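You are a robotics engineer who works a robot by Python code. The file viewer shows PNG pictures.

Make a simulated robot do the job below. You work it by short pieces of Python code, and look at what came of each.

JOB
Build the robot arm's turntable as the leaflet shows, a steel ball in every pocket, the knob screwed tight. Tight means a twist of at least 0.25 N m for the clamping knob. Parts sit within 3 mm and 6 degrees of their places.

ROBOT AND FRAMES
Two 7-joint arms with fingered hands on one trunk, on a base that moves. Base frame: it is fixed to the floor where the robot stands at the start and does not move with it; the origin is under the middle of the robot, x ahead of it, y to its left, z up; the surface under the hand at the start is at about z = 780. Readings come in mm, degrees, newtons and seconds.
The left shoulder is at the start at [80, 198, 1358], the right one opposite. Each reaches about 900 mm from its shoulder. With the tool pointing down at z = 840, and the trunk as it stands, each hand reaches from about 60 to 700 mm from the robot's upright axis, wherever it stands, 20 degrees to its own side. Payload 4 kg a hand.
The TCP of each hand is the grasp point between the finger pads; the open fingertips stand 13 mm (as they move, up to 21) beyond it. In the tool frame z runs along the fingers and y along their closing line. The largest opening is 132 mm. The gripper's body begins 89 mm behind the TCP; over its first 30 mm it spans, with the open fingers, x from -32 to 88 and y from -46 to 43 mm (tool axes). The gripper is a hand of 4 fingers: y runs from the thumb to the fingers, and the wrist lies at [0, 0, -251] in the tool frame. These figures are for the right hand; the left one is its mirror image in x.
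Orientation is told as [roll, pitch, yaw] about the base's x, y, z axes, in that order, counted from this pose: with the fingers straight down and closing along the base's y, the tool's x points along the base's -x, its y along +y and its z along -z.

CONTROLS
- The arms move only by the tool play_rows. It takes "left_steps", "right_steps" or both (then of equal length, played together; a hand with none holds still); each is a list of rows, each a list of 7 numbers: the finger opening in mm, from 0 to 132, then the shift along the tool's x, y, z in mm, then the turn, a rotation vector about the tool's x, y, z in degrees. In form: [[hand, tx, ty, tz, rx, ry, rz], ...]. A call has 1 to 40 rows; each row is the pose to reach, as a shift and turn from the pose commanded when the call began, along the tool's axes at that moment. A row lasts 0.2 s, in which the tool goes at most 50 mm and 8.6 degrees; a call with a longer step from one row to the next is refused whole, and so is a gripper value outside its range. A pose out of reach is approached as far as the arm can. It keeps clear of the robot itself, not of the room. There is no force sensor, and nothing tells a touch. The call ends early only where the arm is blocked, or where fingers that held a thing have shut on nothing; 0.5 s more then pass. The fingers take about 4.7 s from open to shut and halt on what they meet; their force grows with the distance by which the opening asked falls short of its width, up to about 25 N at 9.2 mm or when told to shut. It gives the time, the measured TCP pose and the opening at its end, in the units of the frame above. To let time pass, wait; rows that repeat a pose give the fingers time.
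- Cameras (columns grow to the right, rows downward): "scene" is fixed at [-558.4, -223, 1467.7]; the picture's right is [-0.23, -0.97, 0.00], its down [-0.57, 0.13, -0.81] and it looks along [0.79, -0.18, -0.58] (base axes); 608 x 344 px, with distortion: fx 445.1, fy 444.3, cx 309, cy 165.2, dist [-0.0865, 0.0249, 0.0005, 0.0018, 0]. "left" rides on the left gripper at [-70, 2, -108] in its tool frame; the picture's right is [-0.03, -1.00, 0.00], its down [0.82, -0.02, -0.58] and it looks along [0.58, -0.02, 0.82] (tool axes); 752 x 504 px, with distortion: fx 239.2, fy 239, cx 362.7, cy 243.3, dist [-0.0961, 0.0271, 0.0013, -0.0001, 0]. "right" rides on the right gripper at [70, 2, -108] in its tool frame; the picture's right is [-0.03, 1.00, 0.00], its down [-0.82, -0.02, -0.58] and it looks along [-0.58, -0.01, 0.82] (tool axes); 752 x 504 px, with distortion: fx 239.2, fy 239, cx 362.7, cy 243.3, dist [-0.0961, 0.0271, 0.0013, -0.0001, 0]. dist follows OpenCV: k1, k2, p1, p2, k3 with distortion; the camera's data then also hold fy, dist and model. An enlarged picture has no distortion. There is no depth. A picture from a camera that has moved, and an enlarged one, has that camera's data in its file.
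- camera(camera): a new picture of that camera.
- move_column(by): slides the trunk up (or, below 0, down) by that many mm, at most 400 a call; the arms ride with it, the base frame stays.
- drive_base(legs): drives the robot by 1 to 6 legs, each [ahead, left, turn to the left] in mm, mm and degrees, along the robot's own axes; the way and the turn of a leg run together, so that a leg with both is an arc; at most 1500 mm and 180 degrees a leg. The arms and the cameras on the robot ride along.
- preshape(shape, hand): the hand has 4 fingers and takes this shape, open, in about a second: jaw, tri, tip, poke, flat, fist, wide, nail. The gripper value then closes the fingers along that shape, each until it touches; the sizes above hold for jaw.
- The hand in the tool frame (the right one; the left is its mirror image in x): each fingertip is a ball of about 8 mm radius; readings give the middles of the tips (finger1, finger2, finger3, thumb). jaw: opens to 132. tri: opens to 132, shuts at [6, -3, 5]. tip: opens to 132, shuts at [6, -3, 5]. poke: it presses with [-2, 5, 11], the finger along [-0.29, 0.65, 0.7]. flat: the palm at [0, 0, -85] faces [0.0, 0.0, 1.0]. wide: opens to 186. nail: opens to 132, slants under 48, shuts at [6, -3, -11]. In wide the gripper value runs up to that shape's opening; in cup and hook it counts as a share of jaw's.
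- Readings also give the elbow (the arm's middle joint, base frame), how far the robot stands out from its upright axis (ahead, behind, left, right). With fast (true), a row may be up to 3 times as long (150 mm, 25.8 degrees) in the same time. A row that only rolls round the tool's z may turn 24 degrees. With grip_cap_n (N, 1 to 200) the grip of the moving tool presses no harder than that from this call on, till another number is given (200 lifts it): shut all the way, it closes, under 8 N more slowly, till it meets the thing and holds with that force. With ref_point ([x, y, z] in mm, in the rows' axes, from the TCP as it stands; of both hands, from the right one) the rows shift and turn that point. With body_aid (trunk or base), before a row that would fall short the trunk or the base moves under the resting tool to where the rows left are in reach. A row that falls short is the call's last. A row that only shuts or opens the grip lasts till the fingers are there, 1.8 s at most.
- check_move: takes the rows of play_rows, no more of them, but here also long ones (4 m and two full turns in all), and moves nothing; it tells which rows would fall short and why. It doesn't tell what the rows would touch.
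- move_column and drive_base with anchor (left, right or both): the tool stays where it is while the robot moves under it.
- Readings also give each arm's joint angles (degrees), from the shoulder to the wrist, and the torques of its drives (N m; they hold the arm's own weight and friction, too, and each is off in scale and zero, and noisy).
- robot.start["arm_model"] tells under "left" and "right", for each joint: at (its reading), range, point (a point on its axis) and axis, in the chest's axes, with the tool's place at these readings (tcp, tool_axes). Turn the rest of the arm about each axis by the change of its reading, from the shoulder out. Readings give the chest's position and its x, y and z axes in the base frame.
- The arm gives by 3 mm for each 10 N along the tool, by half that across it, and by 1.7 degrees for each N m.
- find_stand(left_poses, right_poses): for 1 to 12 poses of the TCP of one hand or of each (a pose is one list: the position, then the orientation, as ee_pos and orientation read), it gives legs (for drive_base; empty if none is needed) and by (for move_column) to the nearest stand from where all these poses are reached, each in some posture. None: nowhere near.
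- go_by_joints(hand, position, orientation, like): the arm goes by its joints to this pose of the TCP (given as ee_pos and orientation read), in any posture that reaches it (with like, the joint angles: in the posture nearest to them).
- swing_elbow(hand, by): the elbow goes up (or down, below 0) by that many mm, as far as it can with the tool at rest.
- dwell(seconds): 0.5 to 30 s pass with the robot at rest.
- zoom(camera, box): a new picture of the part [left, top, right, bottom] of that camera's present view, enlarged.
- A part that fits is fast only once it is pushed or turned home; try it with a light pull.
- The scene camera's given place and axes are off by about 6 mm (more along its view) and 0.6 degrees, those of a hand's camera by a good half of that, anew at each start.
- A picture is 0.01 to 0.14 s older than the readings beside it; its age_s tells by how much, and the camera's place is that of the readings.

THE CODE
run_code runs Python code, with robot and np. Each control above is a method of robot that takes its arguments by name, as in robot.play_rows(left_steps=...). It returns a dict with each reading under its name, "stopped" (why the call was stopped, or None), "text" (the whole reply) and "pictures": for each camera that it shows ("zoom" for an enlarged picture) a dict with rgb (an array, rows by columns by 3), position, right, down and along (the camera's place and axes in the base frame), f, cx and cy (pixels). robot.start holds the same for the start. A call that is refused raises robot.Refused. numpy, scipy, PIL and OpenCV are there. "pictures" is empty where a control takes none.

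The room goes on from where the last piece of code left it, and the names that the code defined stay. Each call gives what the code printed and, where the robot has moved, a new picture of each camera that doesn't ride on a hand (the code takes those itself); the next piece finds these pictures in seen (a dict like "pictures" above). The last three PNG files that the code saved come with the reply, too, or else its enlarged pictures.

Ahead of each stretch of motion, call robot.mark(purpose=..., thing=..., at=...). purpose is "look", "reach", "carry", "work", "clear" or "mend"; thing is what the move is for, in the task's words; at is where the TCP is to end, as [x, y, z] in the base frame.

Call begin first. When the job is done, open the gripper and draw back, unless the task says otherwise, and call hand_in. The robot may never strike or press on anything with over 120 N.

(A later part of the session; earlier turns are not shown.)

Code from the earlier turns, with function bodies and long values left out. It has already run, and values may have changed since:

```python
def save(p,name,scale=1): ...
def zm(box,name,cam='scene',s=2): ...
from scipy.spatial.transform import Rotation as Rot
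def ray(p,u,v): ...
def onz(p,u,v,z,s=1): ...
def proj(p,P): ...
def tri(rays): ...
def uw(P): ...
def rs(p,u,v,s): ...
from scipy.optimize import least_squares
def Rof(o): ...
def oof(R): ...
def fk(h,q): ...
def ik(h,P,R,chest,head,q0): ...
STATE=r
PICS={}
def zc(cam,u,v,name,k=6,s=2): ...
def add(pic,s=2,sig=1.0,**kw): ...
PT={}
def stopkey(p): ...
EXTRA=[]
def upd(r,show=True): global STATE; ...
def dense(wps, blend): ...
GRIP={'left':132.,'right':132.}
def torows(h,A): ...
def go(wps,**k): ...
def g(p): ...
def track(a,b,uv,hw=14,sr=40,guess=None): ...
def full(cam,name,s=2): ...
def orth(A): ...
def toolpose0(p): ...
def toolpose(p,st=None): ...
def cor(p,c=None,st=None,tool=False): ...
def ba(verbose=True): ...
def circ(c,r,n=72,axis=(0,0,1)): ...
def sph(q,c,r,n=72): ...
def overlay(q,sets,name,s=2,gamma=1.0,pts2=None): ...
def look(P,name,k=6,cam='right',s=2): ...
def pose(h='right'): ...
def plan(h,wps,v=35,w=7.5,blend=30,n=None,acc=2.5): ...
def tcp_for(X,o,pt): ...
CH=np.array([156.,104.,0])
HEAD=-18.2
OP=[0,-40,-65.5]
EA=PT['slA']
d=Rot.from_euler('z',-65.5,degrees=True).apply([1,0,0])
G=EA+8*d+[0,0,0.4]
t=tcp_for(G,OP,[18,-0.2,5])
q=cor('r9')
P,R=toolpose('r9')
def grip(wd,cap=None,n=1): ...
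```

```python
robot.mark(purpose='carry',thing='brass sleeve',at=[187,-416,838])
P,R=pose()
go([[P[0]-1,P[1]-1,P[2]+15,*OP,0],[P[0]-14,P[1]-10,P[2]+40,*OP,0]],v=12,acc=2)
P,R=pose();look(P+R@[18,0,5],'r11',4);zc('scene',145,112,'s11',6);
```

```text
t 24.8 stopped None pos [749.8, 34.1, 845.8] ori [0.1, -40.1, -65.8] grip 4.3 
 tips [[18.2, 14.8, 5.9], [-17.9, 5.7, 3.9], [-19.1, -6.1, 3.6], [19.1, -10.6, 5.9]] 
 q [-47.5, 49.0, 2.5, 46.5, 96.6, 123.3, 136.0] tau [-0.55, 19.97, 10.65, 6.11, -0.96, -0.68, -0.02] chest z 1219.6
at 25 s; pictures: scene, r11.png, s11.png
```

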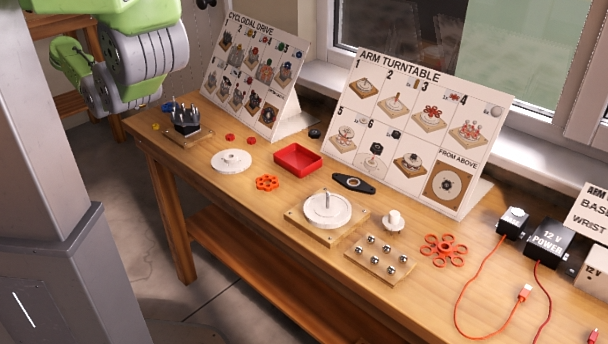

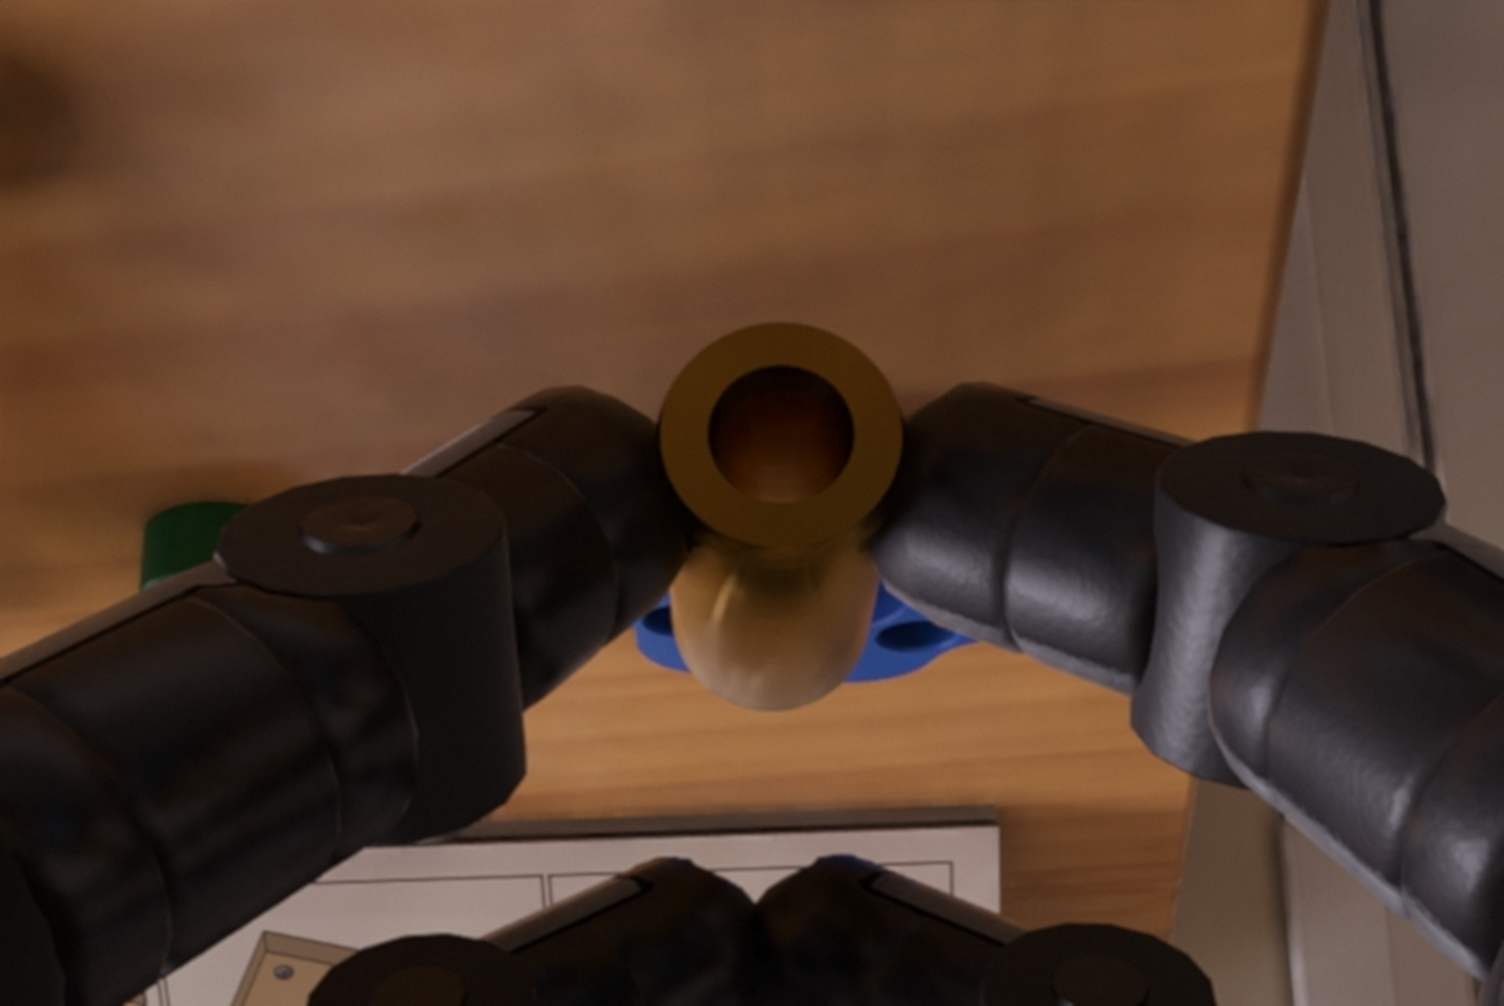

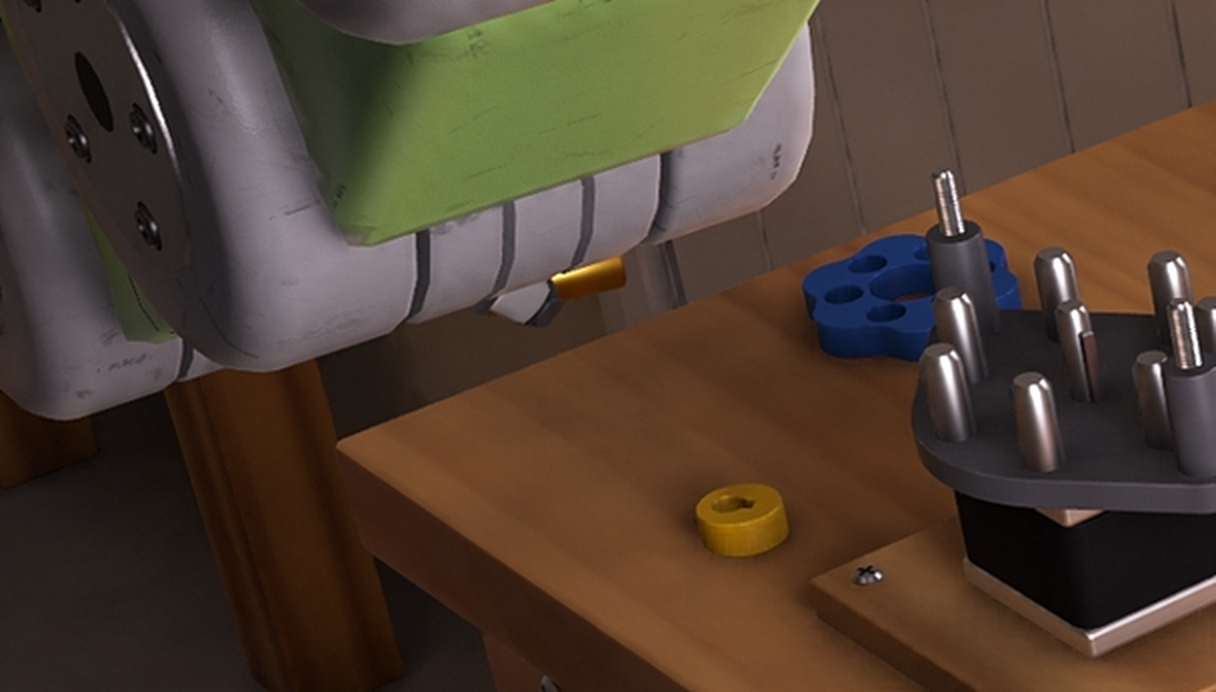

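```python
from scipy.ndimage import map_coordinates,gaussian_filter
def edges(q,P,T,sr):
    # P: 3D points, T: 3D tangents ; returns uv, normal, strength
    if 'sm' not in PICS.get(q.get('name',''),{}): sm=gaussian_filter(np.sqrt(q['rgb'].astype(float)+4),(0.8,0.8,0))
    uv=proj(q,P);t=proj(q,P+0.05*T)-uv;t/=np.linalg.norm(t,axis=1)[:,None];nr=np.stack([t[:,1],-t[:,0]],1)
    s=np.arange(-sr,sr+.01,.25);prof=0
    for k in(-1,0,1):
        X=uv[:,None]+s[None,:,None]*nr[:,None]+k*t[:,None]
        prof=prof+np.stack([map_coordinates(sm[...,c],[X[...,1],X[...,0]],order=1,mode='nearest') for c in range(3)],-1)/3
    gr=np.linalg.norm(gaussian_filter(prof,(0,2,0),order=(0,1,0),mode='nearest'),axis=-1)
    i=(gr*np.exp(-.5*(s/sr)**2)).argmax(1);st=gr[np.arange(len(i)),i]
    H,Wd=q['rgb'].shape[:2];ok=(uv[:,0]>3)&(uv[:,0]<Wd-4)&(uv[:,1]>3)&(uv[:,1]<H-4)&(st>0.03)
    return uv+s[i][:,None]*nr,nr,ok
def arc(c,r,axis,ref,a0=0,a1=360,n=48):
    a=np.array(axis,float);a/=np.linalg.norm(a);e1=np.array(ref,float);e1=e1-a*(e1@a);e1/=np.linalg.norm(e1);e2=np.cross(a,e1)
    t=np.radians(np.linspace(a0,a1,n))[:,None];return np.array(c)+r*(np.cos(t)*e1+np.sin(t)*e2),-np.sin(t)*e1+np.cos(t)*e2
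def sides(q,c,d,r,s0,s1,n=10):
    v=q['position']-c;v=v-d*(v@d);D=np.linalg.norm(v);v/=D;e=np.cross(d,v);ca=r/D;out=[]
    for sg in(1,-1): out.append((c+r*(ca*v+sg*np.sqrt(1-ca*ca)*e)+np.linspace(s0,s1,n)[:,None]*d,np.tile(d,(n,1))))
    return out
def fit(qs,model,x0,prior=None,srs=(10,5,2.5),names=None,gamma=.7):
    x=np.array(x0,float)
    def cat(k,q,x):
        m=model(k,q,x);return np.vstack([a for a,b in m]),np.vstack([b for a,b in m])
    for sr in srs:
        E=[edges(q,*cat(k,q,x),sr) for k,q in enumerate(qs)]
        def f(x_):
            res=[(((proj(q,cat(k,q,x_)[0])-E[k][0])*E[k][1]).sum(1))[E[k][2]] for k,q in enumerate(qs)]
            if prior is not None: res.append((x_-np.array(x0))/np.array(prior))
            return np.concatenate(res)
        n=sum(e[2].sum() for e in E);c=max(sr/6,.5)
        for it in range(4):
            r_=f(x);w=np.ones(len(r_))
            if it or sr<6: w[:n]=1/np.sqrt(1+(r_[:n]/c)**2)
            x=least_squares(lambda x_:f(x_)*w,x).x
    print('fit',x,'median px',np.median(np.abs(f(x)[:n])).round(2),'n',n)
    if names:
        for k,q in enumerate(qs):
            if names[k]: overlay(q,[cat(k,q,x)[0]],names[k],gamma=gamma)
    return x
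def unit(v): v=np.array(v,float);return v/np.linalg.norm(v)
# sleeve radii from the lying sleeve
def m_(k,q,x): return [arc(EA+x[0]*np.cross(d,[0,0,1])+[0,0,x[1]],x[2],d,[0,0,1]),arc(EA+x[0]*np.cross(d,[0,0,1])+[0,0,x[1]],x[3],d,[0,0,1])]
fit([cor('r8')],m_,[0,0,7.55,4.55]);fit([cor('r9')],m_,[-.7,0,7.55,4.55])
def m_(k,q,x): return [arc(PT['sleeve0']+[x[0],x[1],0],x[2],[0,0,1],[1,0,0]),arc(PT['sleeve0']+[x[0],x[1],0],x[3],[0,0,1],[1,0,0])]
fit([cor('l1')],m_,[0,0,7.55,4.55],srs=(4,2));fit([cor('r4')],m_,[0,0,7.55,4.55],srs=(4,2))
upd(robot.move_column(by=74))
OQ=[0,47,25];t=tcp_for([173,-422,905],OQ,[18,2.3,5]);print(t)
rows,A=plan('right',[[660,-60,965,0,-20,-45,0],[480,-290,960,0,15,-5,0],[310,-395,935,0,38,17,0],[*t,*OQ,0]],v=34,w=6.5,blend=90)
print(len(rows),robot.check_move(right_steps=rows)['text'])
qn=np.array(STATE['right_joint angles'])
for a in A[::3]:
    qn,e,pts=ik('right',a[:3],Rof(a[3:6]),CH+[0,0,1293],HEAD,qn);print(a[:6].round(0),qn.round(0),round(e,1),pts[3].round(0),pts[5].round(0))
```

```text
fit [-0.04  0.01  7.52  4.5 ] median px 0.22 n 96
fit [-0.77 -0.28  7.57  4.55] median px 0.1 n 96
fit [0.04 0.06 7.62 4.61] median px 0.04 n 96
fit [ 0.05 -0.03  7.56  4.53] median px 0.01 n 96
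t 26.3 stopped None pos [749.2, 33.3, 918.9] ori [0.0, -40.1, -65.8] grip 4.4 
 tips [[18.2, 14.8, 5.9], [-17.9, 5.7, 3.9], [-19.1, -6.1, 3.6], [19.1, -10.6, 5.9]] 
 q [-47.6, 49.0, 2.7, 46.1, 96.6, 123.3, 136.2] tau [-0.42, 19.95, 11.33, 6.4, -1.0, -0.56, -0.09] chest z 1293.9
[ 188.41 -417.35  895.25]
25 right hand would fall short: row 12, 13, 14, 15, 16, 17, 18, 19, 20, 21, 22, 23, 24, 25 (row 12: joint 3, 6 at its end (1 is at the shoulder); short by 11.0 mm and 2.0 degrees; another posture of the arm reaches the last pose; with body_aid the robot looks for a place from which the rows are in reach)
right fingertips at the last pose, as now bent (base frame): [[167.0, -410.0, 904.0], [194.0, -408.0, 879.0], [199.0, -418.0, 879.0], [177.0, -434.0, 905.0]]
[745.  28. 922.  -0. -39. -65.] [-47.  46.   5.  49.  97. 125. 133.] 0.0 [ 409.   25. 1099.] [ 678.  173. 1117.]
[693. -27. 947.  -0. -27. -53.] [-39.  19.  28.  73.  97. 141.  97.] 0.0 [ 359.  -34. 1048.] [ 623.   66. 1170.]
[630. -99. 963.  -0. -14. -38.] [-25.  -3.  56.  73. 102. 156.  62.] 0.0 [ 316.  -90. 1054.] [ 582.  -60. 1206.]
[ 567. -179.  962.    0.   -2.  -24.] [ -8. -19.  83.  55. 107. 162.  31.] 0.0 [ 281. -126. 1094.] [ 559. -175. 1214.]
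[ 502. -257.  960.    0.   10.  -11.] [  5. -20.  95.  34. 103. 164.   2.] 18.1 [ 274. -151. 1128.] [ 551. -267. 1194.]
[ 425. -323.  952.    0.   22.    2.] [ 13. -18.  95.  24.  91. 164. -23.] 37.1 [ 272. -170. 1132.] [ 532. -330. 1157.]
[ 339. -374.  938.    0.   34.   13.] [ 20. -31.  95.  37.  75. 164. -47.] 22.7 [ 231. -156. 1108.] [ 471. -346. 1131.]
[ 246. -406.  914.    0.   43.   21.] [ 27. -45.  92.  52.  78. 148. -49.] 0.0 [ 189. -127. 1086.] [ 405. -345. 1098.]
[ 188. -417.  895.    0.   47.   25.] [ 33. -51.  84.  63.  85. 132. -44.] 0.0 [ 163. -100. 1068.] [ 355. -340. 1067.]
at 26 s; pictures: scene
```

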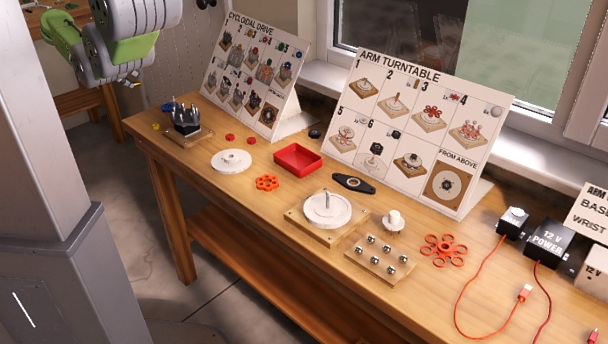

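```python
rows,A=plan('right',[[665,-55,958,0,-30,-52,0],[510,-260,945,0,-10,-22,0],[330,-395,900,0,18,20,0],[*t,*OQ,0]],v=34,w=6.5,blend=80)
ck=robot.check_move(right_steps=rows)['text'];print(len(rows),ck)
qn=np.array(STATE['right_joint angles'])
for a in A[::3]:
    qn,e,pts=ik('right',a[:3],Rof(a[3:6]),CH+[0,0,1293],HEAD,qn);print(a[:6].round(0),qn.round(0),round(e,1),pts[3].round(0),pts[5].round(0))
if ck.startswith('every'):
    upd(robot.play_rows(right_steps=rows))
    P,R=pose();look(P+R@[18,0,5]-[0,0,20],'r12',5);full('right','r12f');look([173,-422,865],'s12',6,'scene')
```

```text
26 every row is in reach
right fingertips at the last pose, as now bent (base frame): [[167.0, -410.0, 904.0], [194.0, -408.0, 879.0], [199.0, -418.0, 879.0], [177.0, -434.0, 905.0]]
[745.  28. 922.  -0. -40. -65.] [-47.  46.   4.  49.  96. 125. 133.] 0.0 [ 409.   26. 1099.] [ 678.  174. 1116.]
[688. -32. 945.  -0. -33. -56.] [-41.  18.  26.  75.  93. 139. 101.] 0.0 [ 350.  -30. 1040.] [ 611.   80. 1157.]
[ 625. -108.  954.   -0.  -25.  -44.] [-29.  -3.  42.  89.  99. 148.  74.] 0.0 [ 294.  -83. 1019.] [ 549.  -35. 1183.]
[ 565. -187.  950.    0.  -17.  -33.] [-11. -17.  54.  93. 108. 153.  47.] 0.0 [ 249. -117. 1020.] [ 503. -148. 1190.]
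[ 500. -262.  941.    0.   -8.  -19.] [  8. -29.  71.  82. 113. 158.  16.] 0.0 [ 221. -132. 1047.] [ 466. -250. 1190.]
[ 431. -320.  925.    0.    2.   -3.] [ 20. -37.  89.  63. 110. 158. -14.] 0.0 [ 210. -140. 1083.] [ 441. -320. 1176.]
[ 360. -369.  909.    0.   14.   12.] [ 27. -40.  95.  52. 105. 151. -34.] 0.0 [ 205. -143. 1098.] [ 418. -357. 1153.]
[ 274. -403.  898.    0.   30.   22.] [ 30. -47.  95.  53.  96. 141. -43.] 0.0 [ 187. -127. 1094.] [ 389. -357. 1117.]
[ 195. -416.  895.    0.   46.   25.] [ 33. -54.  91.  57.  88. 130. -40.] 0.0 [ 165. -102. 1083.] [ 358. -341. 1071.]
t 31.7 stopped stopped in row 23 (right hand): the arm was blocked (arm near the robot's body); the commanded pose is now the measured one pos [296.4, -401.1, 900.0] ori [0.3, 24.9, 20.4] grip 4.0 
 tips [[18.2, 14.8, 5.9], [-17.9, 5.7, 3.9], [-18.0, -4.6, 4.2], [17.9, -10.8, 6.2]] 
 q [30.4, -41.1, 89.4, 57.8, 93.0, 150.0, -49.4] tau [0.04, 5.68, 11.1, 6.23, -0.61, -0.54, -0.05] chest z 1290.1
at 32 s; pictures: scene, r12.png, r12f.png, s12.png
```

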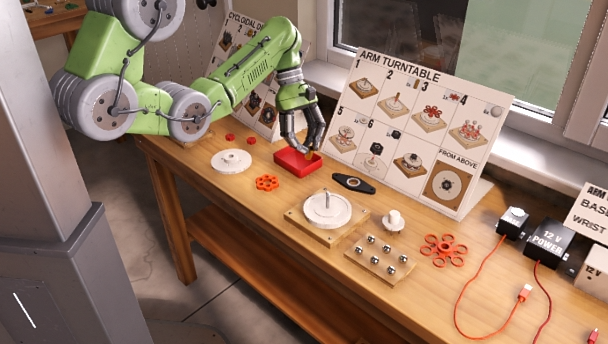

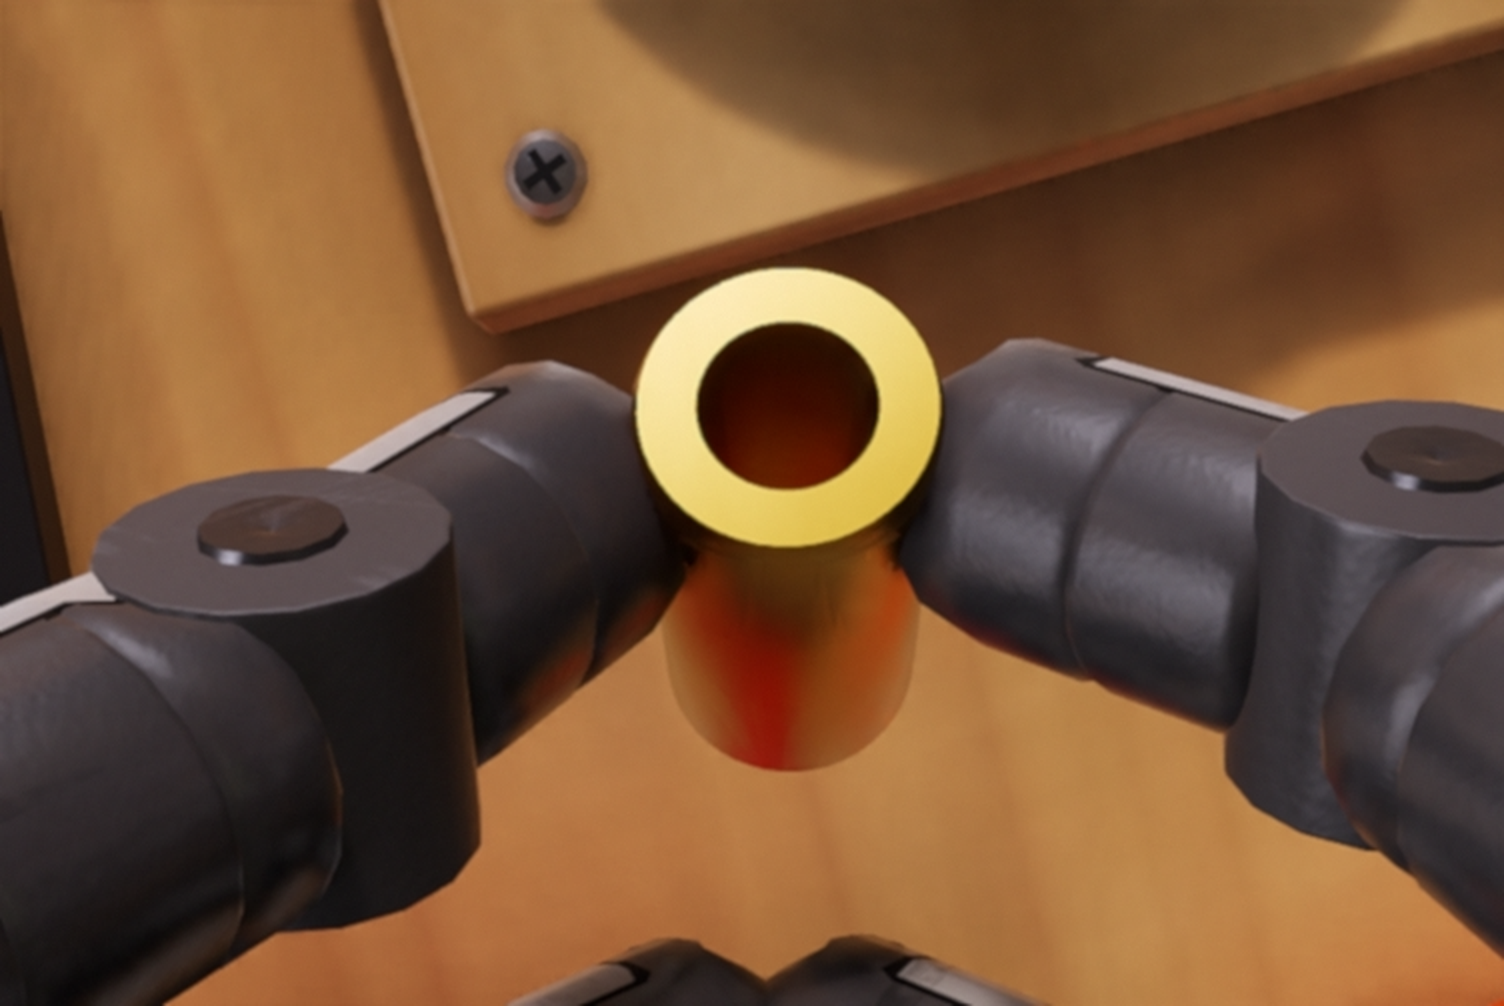

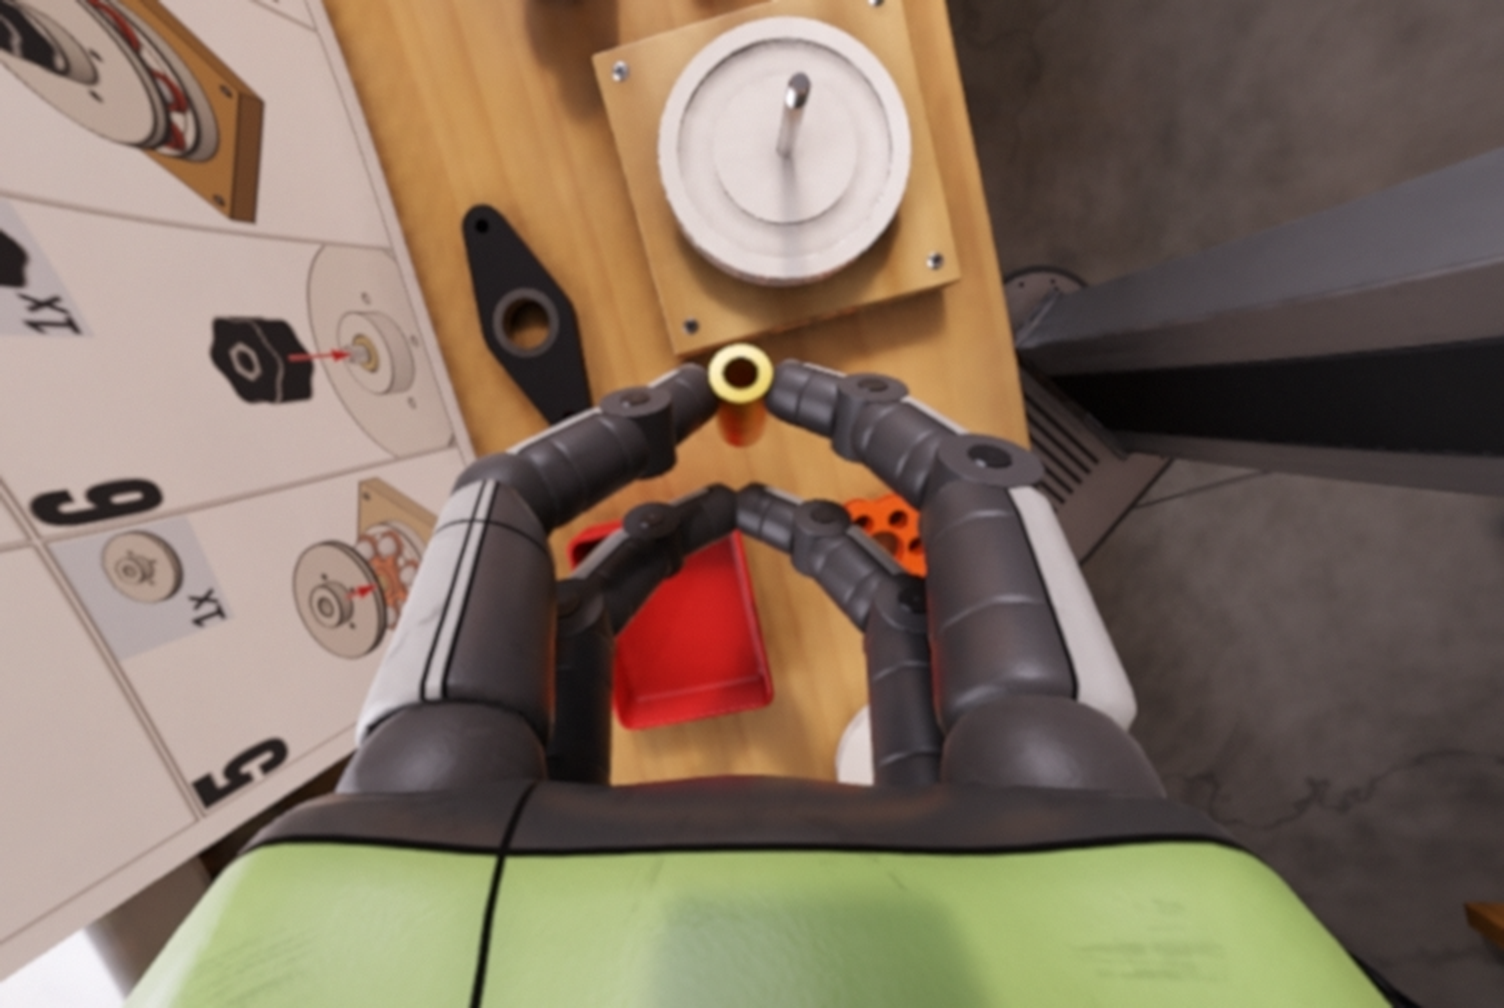

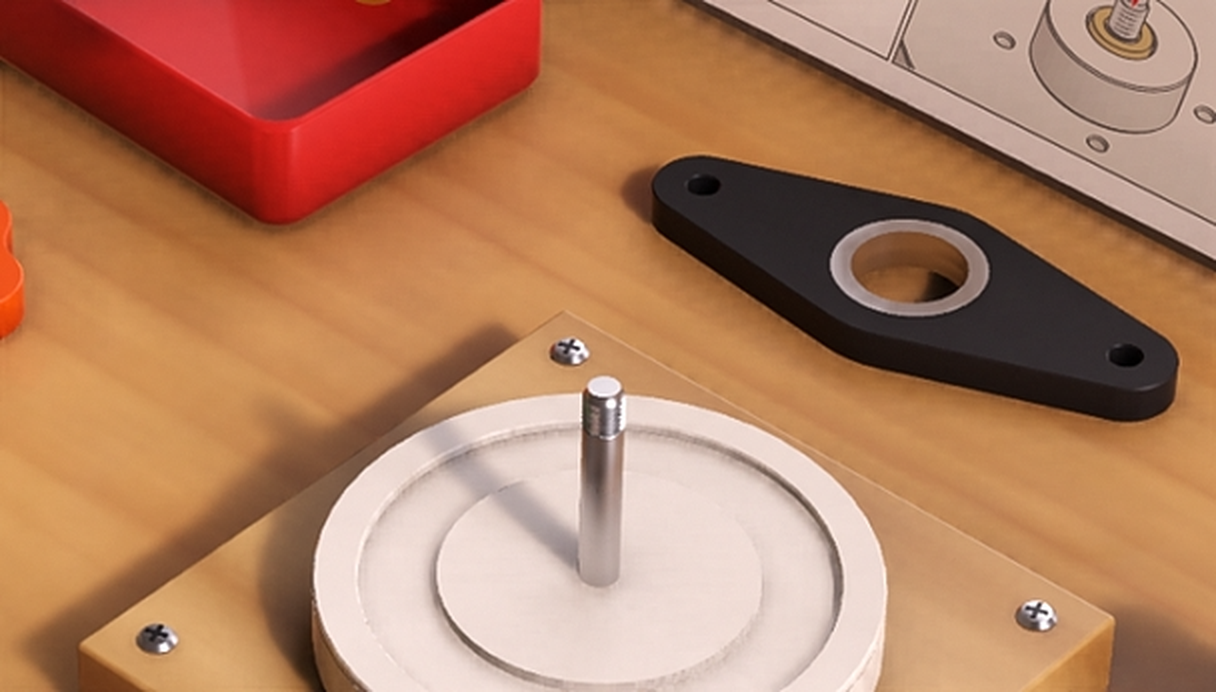

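```python
zc('right',385,92,'r12a',2.9);P,R=pose();look(P+R@[18,0,5],'s12b',6,'scene')
qn=np.array(STATE['right_joint angles'])
for ps in(15,5,-5):
   for cz in(1290,1340):
    o=[0,47,ps];out=[]
    for z in(850,905):
        q,e,pts=ik('right',tcp_for([173,-423,z],o,[18,0,5]),Rof(o),CH+[0,0,cz],HEAD,np.r_[qn[0],-25,qn[2]-15,qn[3:]]);out.append((q.round(0).tolist(),round(e,1)))
    print('place',ps,cz,out)
def sl(x): return x[:3],unit([-np.cos(np.radians(x[3])),np.tan(np.radians(x[4])),np.sin(np.radians(x[3]))])
def m_sl(k,q,x):
    c,d=sl(x);v=q['position']-c
    return [arc(c,4.55,d,v),arc(c,7.57,d,v,100,260,24),arc(c+35.6*d,7.65,d,v,-70,70,24)]+sides(q,c,d,7.75,27,35,8)
xs=fit([cor('r12',tool=True)],m_sl,[24,2.2,0,42,0],names=['a.png'])
```

```text
place 15 1290 [([35.0, -35.0, 67.0, 61.0, 82.0, 138.0, -40.0], np.float64(0.0)), ([35.0, -41.0, 79.0, 60.0, 74.0, 146.0, -51.0], np.float64(0.0))]
place 15 1340 [([35.0, -30.0, 58.0, 59.0, 88.0, 130.0, -30.0], np.float64(0.0)), ([35.0, -35.0, 68.0, 61.0, 81.0, 139.0, -41.0], np.float64(0.0))]
place 5 1290 [([38.0, -28.0, 68.0, 52.0, 77.0, 147.0, -40.0], np.float64(0.0)), ([38.0, -35.0, 84.0, 47.0, 69.0, 155.0, -49.0], np.float64(0.0))]
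place 5 1340 [([38.0, -23.0, 57.0, 52.0, 85.0, 139.0, -30.0], np.float64(0.0)), ([38.0, -29.0, 70.0, 52.0, 76.0, 148.0, -41.0], np.float64(0.0))]
place -5 1290 [([40.0, -22.0, 70.0, 42.0, 73.0, 155.0, -40.0], np.float64(0.0)), ([40.0, -28.0, 88.0, 32.0, 67.0, 161.0, -47.0], np.float64(0.0))]
place -5 1340 [([40.0, -16.0, 55.0, 46.0, 81.0, 147.0, -29.0], np.float64(0.0)), ([40.0, -23.0, 71.0, 41.0, 72.0, 156.0, -40.0], np.float64(0.0))]
fit [25.1   1.71  1.16 42.02  0.97] median px 0.24 n 112
at 32 s; pictures: r12a.png, s12b.png, a.png
```

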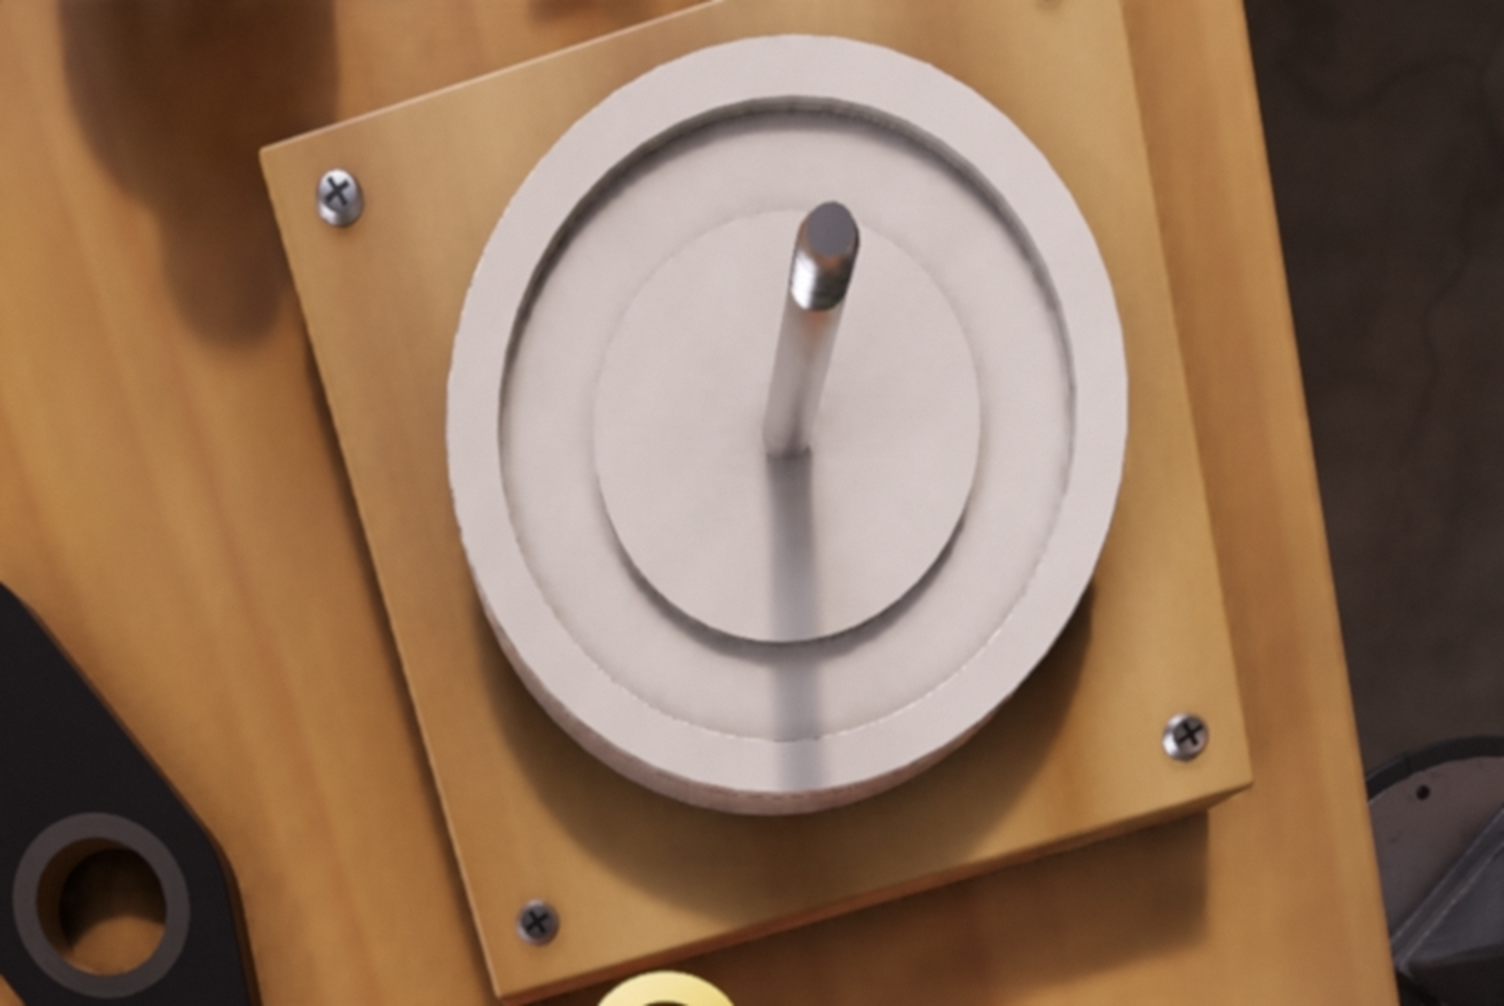

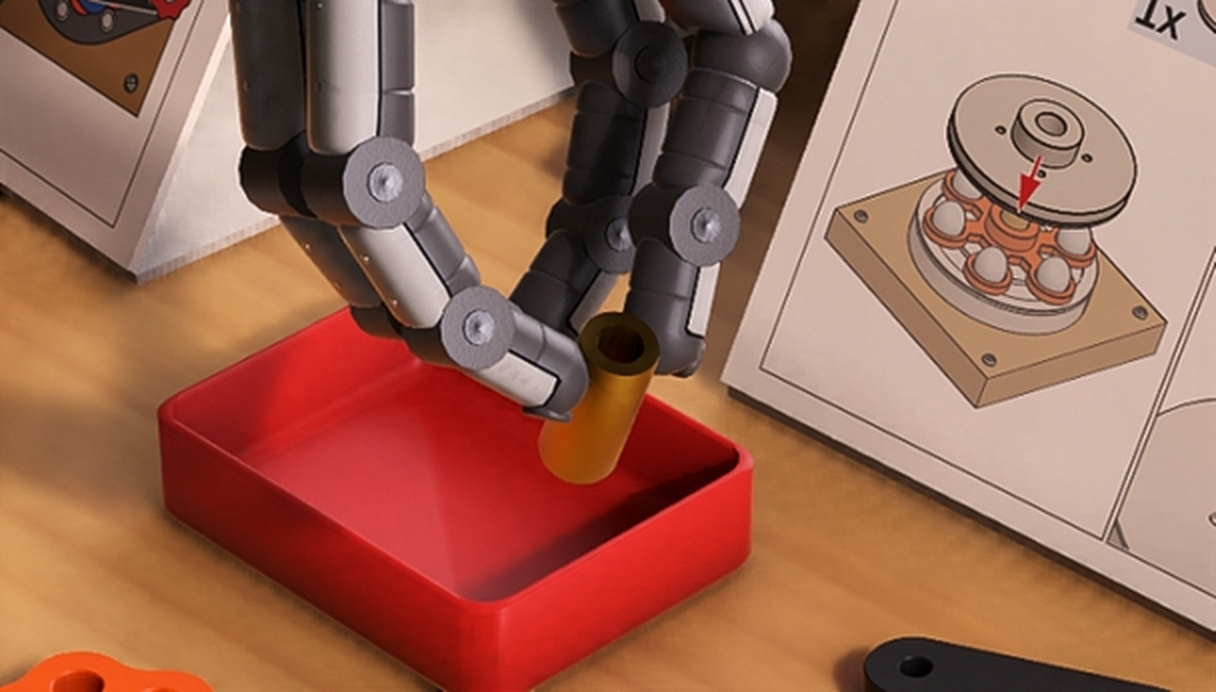

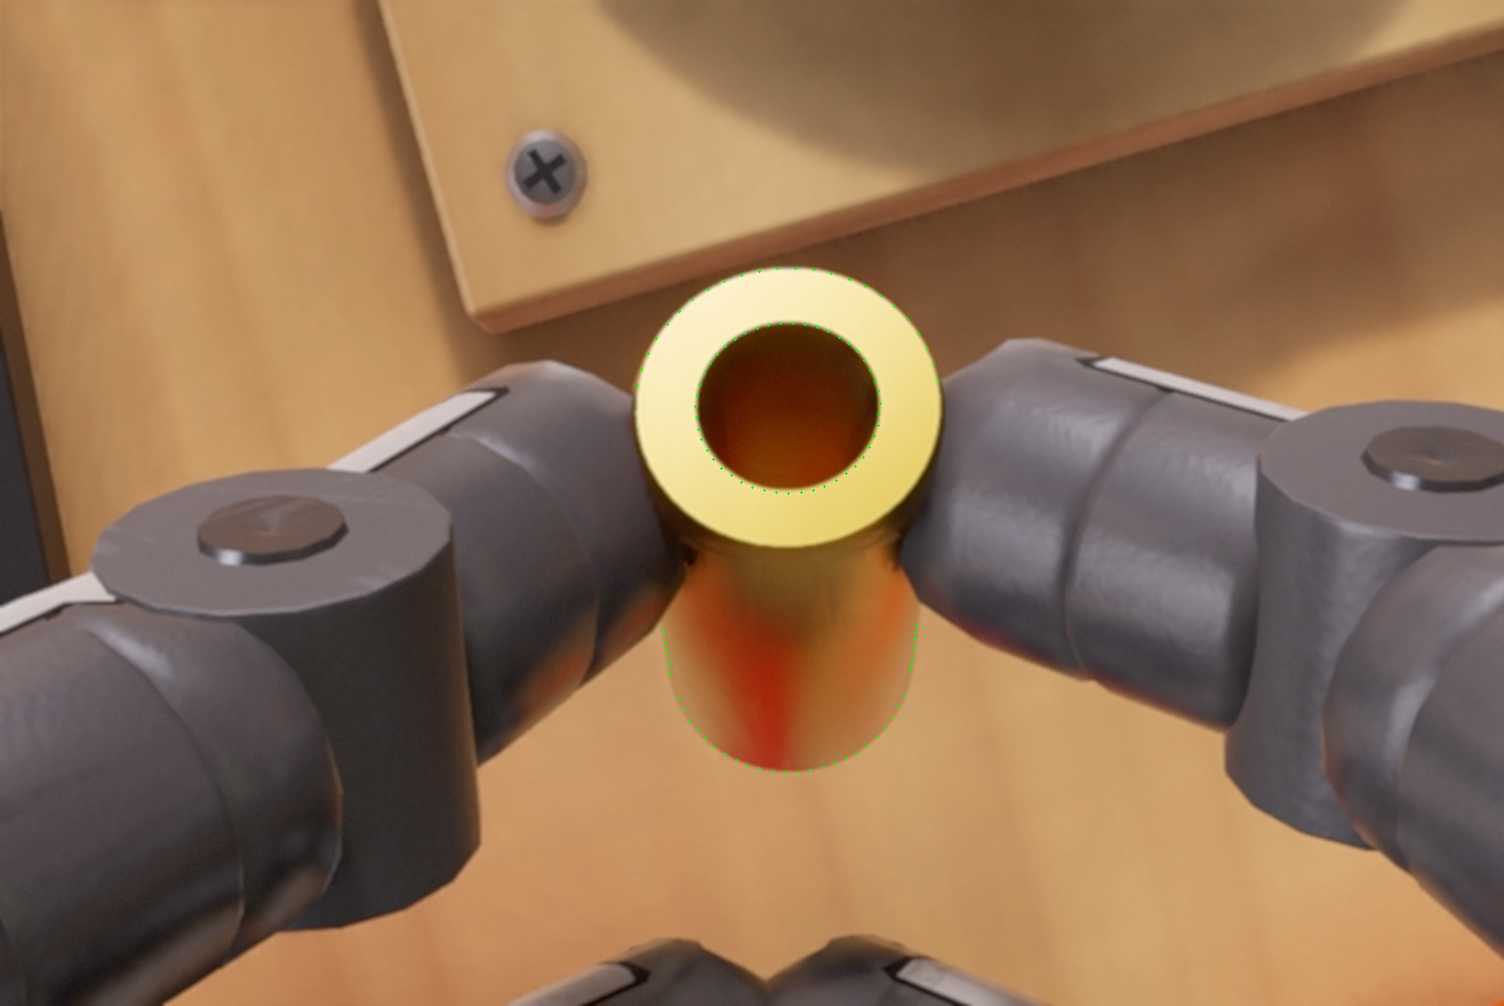

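```python
add('r12a',pintop=(830,230),bs2=(337,191),bs1=(537,921),bs4=(1189,734),lk0=(101,906))
add('r12',bs1=(544,172),sl12=(788,405));add('s12b',sl12=(620,344))
add('s12',pintop=(604,386),bs1=(569,347),bs2=(1036,610),bs4=(156,634),lk1=(702,184),lk2=(1125,355),lk0=(909,267))
EXTRA.append(lambda C,St,P:np.array([P['bs1'][2]-P['bs2'][2],P['bs1'][2]-P['bs4'][2],P['blue'][2]-P['orange'][2],*((P['bs2']+P['bs4'])/2-P['pintop'])[:2]])/0.1)
ba(['pintop','bs1','bs2','bs4','sl12','plate0','knob0','orange'])
P,R=toolpose('r12');print('sleeve top in tool',R.T@(PT['sl12']-P),xs)
def upright(d_tool,yaw,pitch0):
    R=Rof([0,pitch0,yaw]);a=R@d_tool;ax=np.cross(a,[0,0,-1]);return oof(Rot.from_rotvec(unit(ax)*np.arcsin(np.linalg.norm(ax))).as_matrix()@R)
c,dd=sl(xs);OQ=upright(dd,3,48);t=tcp_for(PT['pintop']+[0,0,10],OQ,c+35.6*dd);print(OQ,t)
robot.mark(purpose='carry',thing='brass sleeve',at=(t-[0,0,48]).tolist())
upd(robot.move_column(by=50,anchor='right'))
rows,A=plan('right',[[t[0]+10,t[1]+2,t[2]+10,*OQ,0],[*t,*OQ,0]],v=22,w=5,blend=20)
ck=robot.check_move(right_steps=rows)['text'];print(len(rows),ck)
if ck.startswith('every'):
    upd(robot.play_rows(right_steps=rows))
    P,R=pose();look(P+R@[18,0,5]-[0,0,20],'r13',5);look(PT['pintop']-[0,0,55],'r13a',2.2);look(PT['pintop']+[0,0,10],'s13',6,'scene')
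```

```text
rms 0.31 bad [] stop rms [0.29 0.24 0.26 0.02 0.02 0.01]
scene [-5.13  0.87  1.62  0.11 -0.48 -0.15] +- [1.81 2.75 2.05 0.14 0.09 0.08]
left [-1.51  1.44 -1.13  0.06 -0.31 -0.18] +- [1.06 0.98 0.82 0.12 0.14 0.11]
right [-2.17  1.09  0.76  0.14  0.03 -0.15] +- [0.28 0.29 0.36 0.11 0.1  0.09]
plate0 [ 443.52 -225.48  800.56] +- [0.59 0.47 0.74]
orange [ 327.   -306.64  790.01] +- [0.56 0.52 0.65]
bs1 [ 254.25 -436.28  799.39] +- [0.49 0.48 0.68]
bs2 [ 156.88 -502.89  799.4 ] +- [0.7  0.61 0.68]
bs4 [ 187.44 -338.89  799.38] +- [0.58 0.56 0.68]
pintop [ 172.18 -420.91  856.42] +- [0.6  0.53 0.66]
knob0 [ 524.24 -473.88  795.3 ] +- [1.43 0.79 1.6 ]
sl12 [ 273.5  -407.83  907.37] +- [0.42 0.43 0.79]
sleeve top in tool [24.26  1.82  3.54] [25.1   1.71  1.16 42.02  0.97]
[-1.45 47.98  1.92] [ 189.92 -421.99  884.19]
t 33.2 stopped None pos [295.8, -400.1, 899.9] ori [0.2, 24.8, 20.3] grip 4.7 
 tips [[18.2, 14.8, 5.9], [-17.9, 5.7, 3.9], [-17.9, -6.5, 4.0], [19.5, -11.8, 5.7]] 
 q [30.4, -38.8, 82.2, 59.0, 99.8, 142.4, -41.5] tau [0.05, 5.39, 10.56, 6.2, -0.63, -0.54, 0.0] chest z 1326.8
9 every row is in reach
right fingertips at the last pose, as now bent (base frame): [[173.0, -406.0, 893.0], [199.0, -414.0, 868.0], [200.0, -426.0, 868.0], [174.0, -433.0, 894.0]]
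t 36.2 stopped None pos [191.6, -419.3, 882.9] ori [-1.4, 47.9, 2.0] grip 4.6 
 tips [[18.2, 14.8, 5.9], [-17.9, 5.7, 3.9], [-17.9, -6.5, 4.0], [17.6, -12.1, 5.5]] 
 q [36.8, -31.4, 77.9, 42.5, 78.6, 145.6, -34.3] tau [-0.25, 7.43, 10.5, 5.61, -0.97, -0.56, -0.1] chest z 1326.6
at 36 s; pictures: scene, r13.png, r13a.png, s13.png
```

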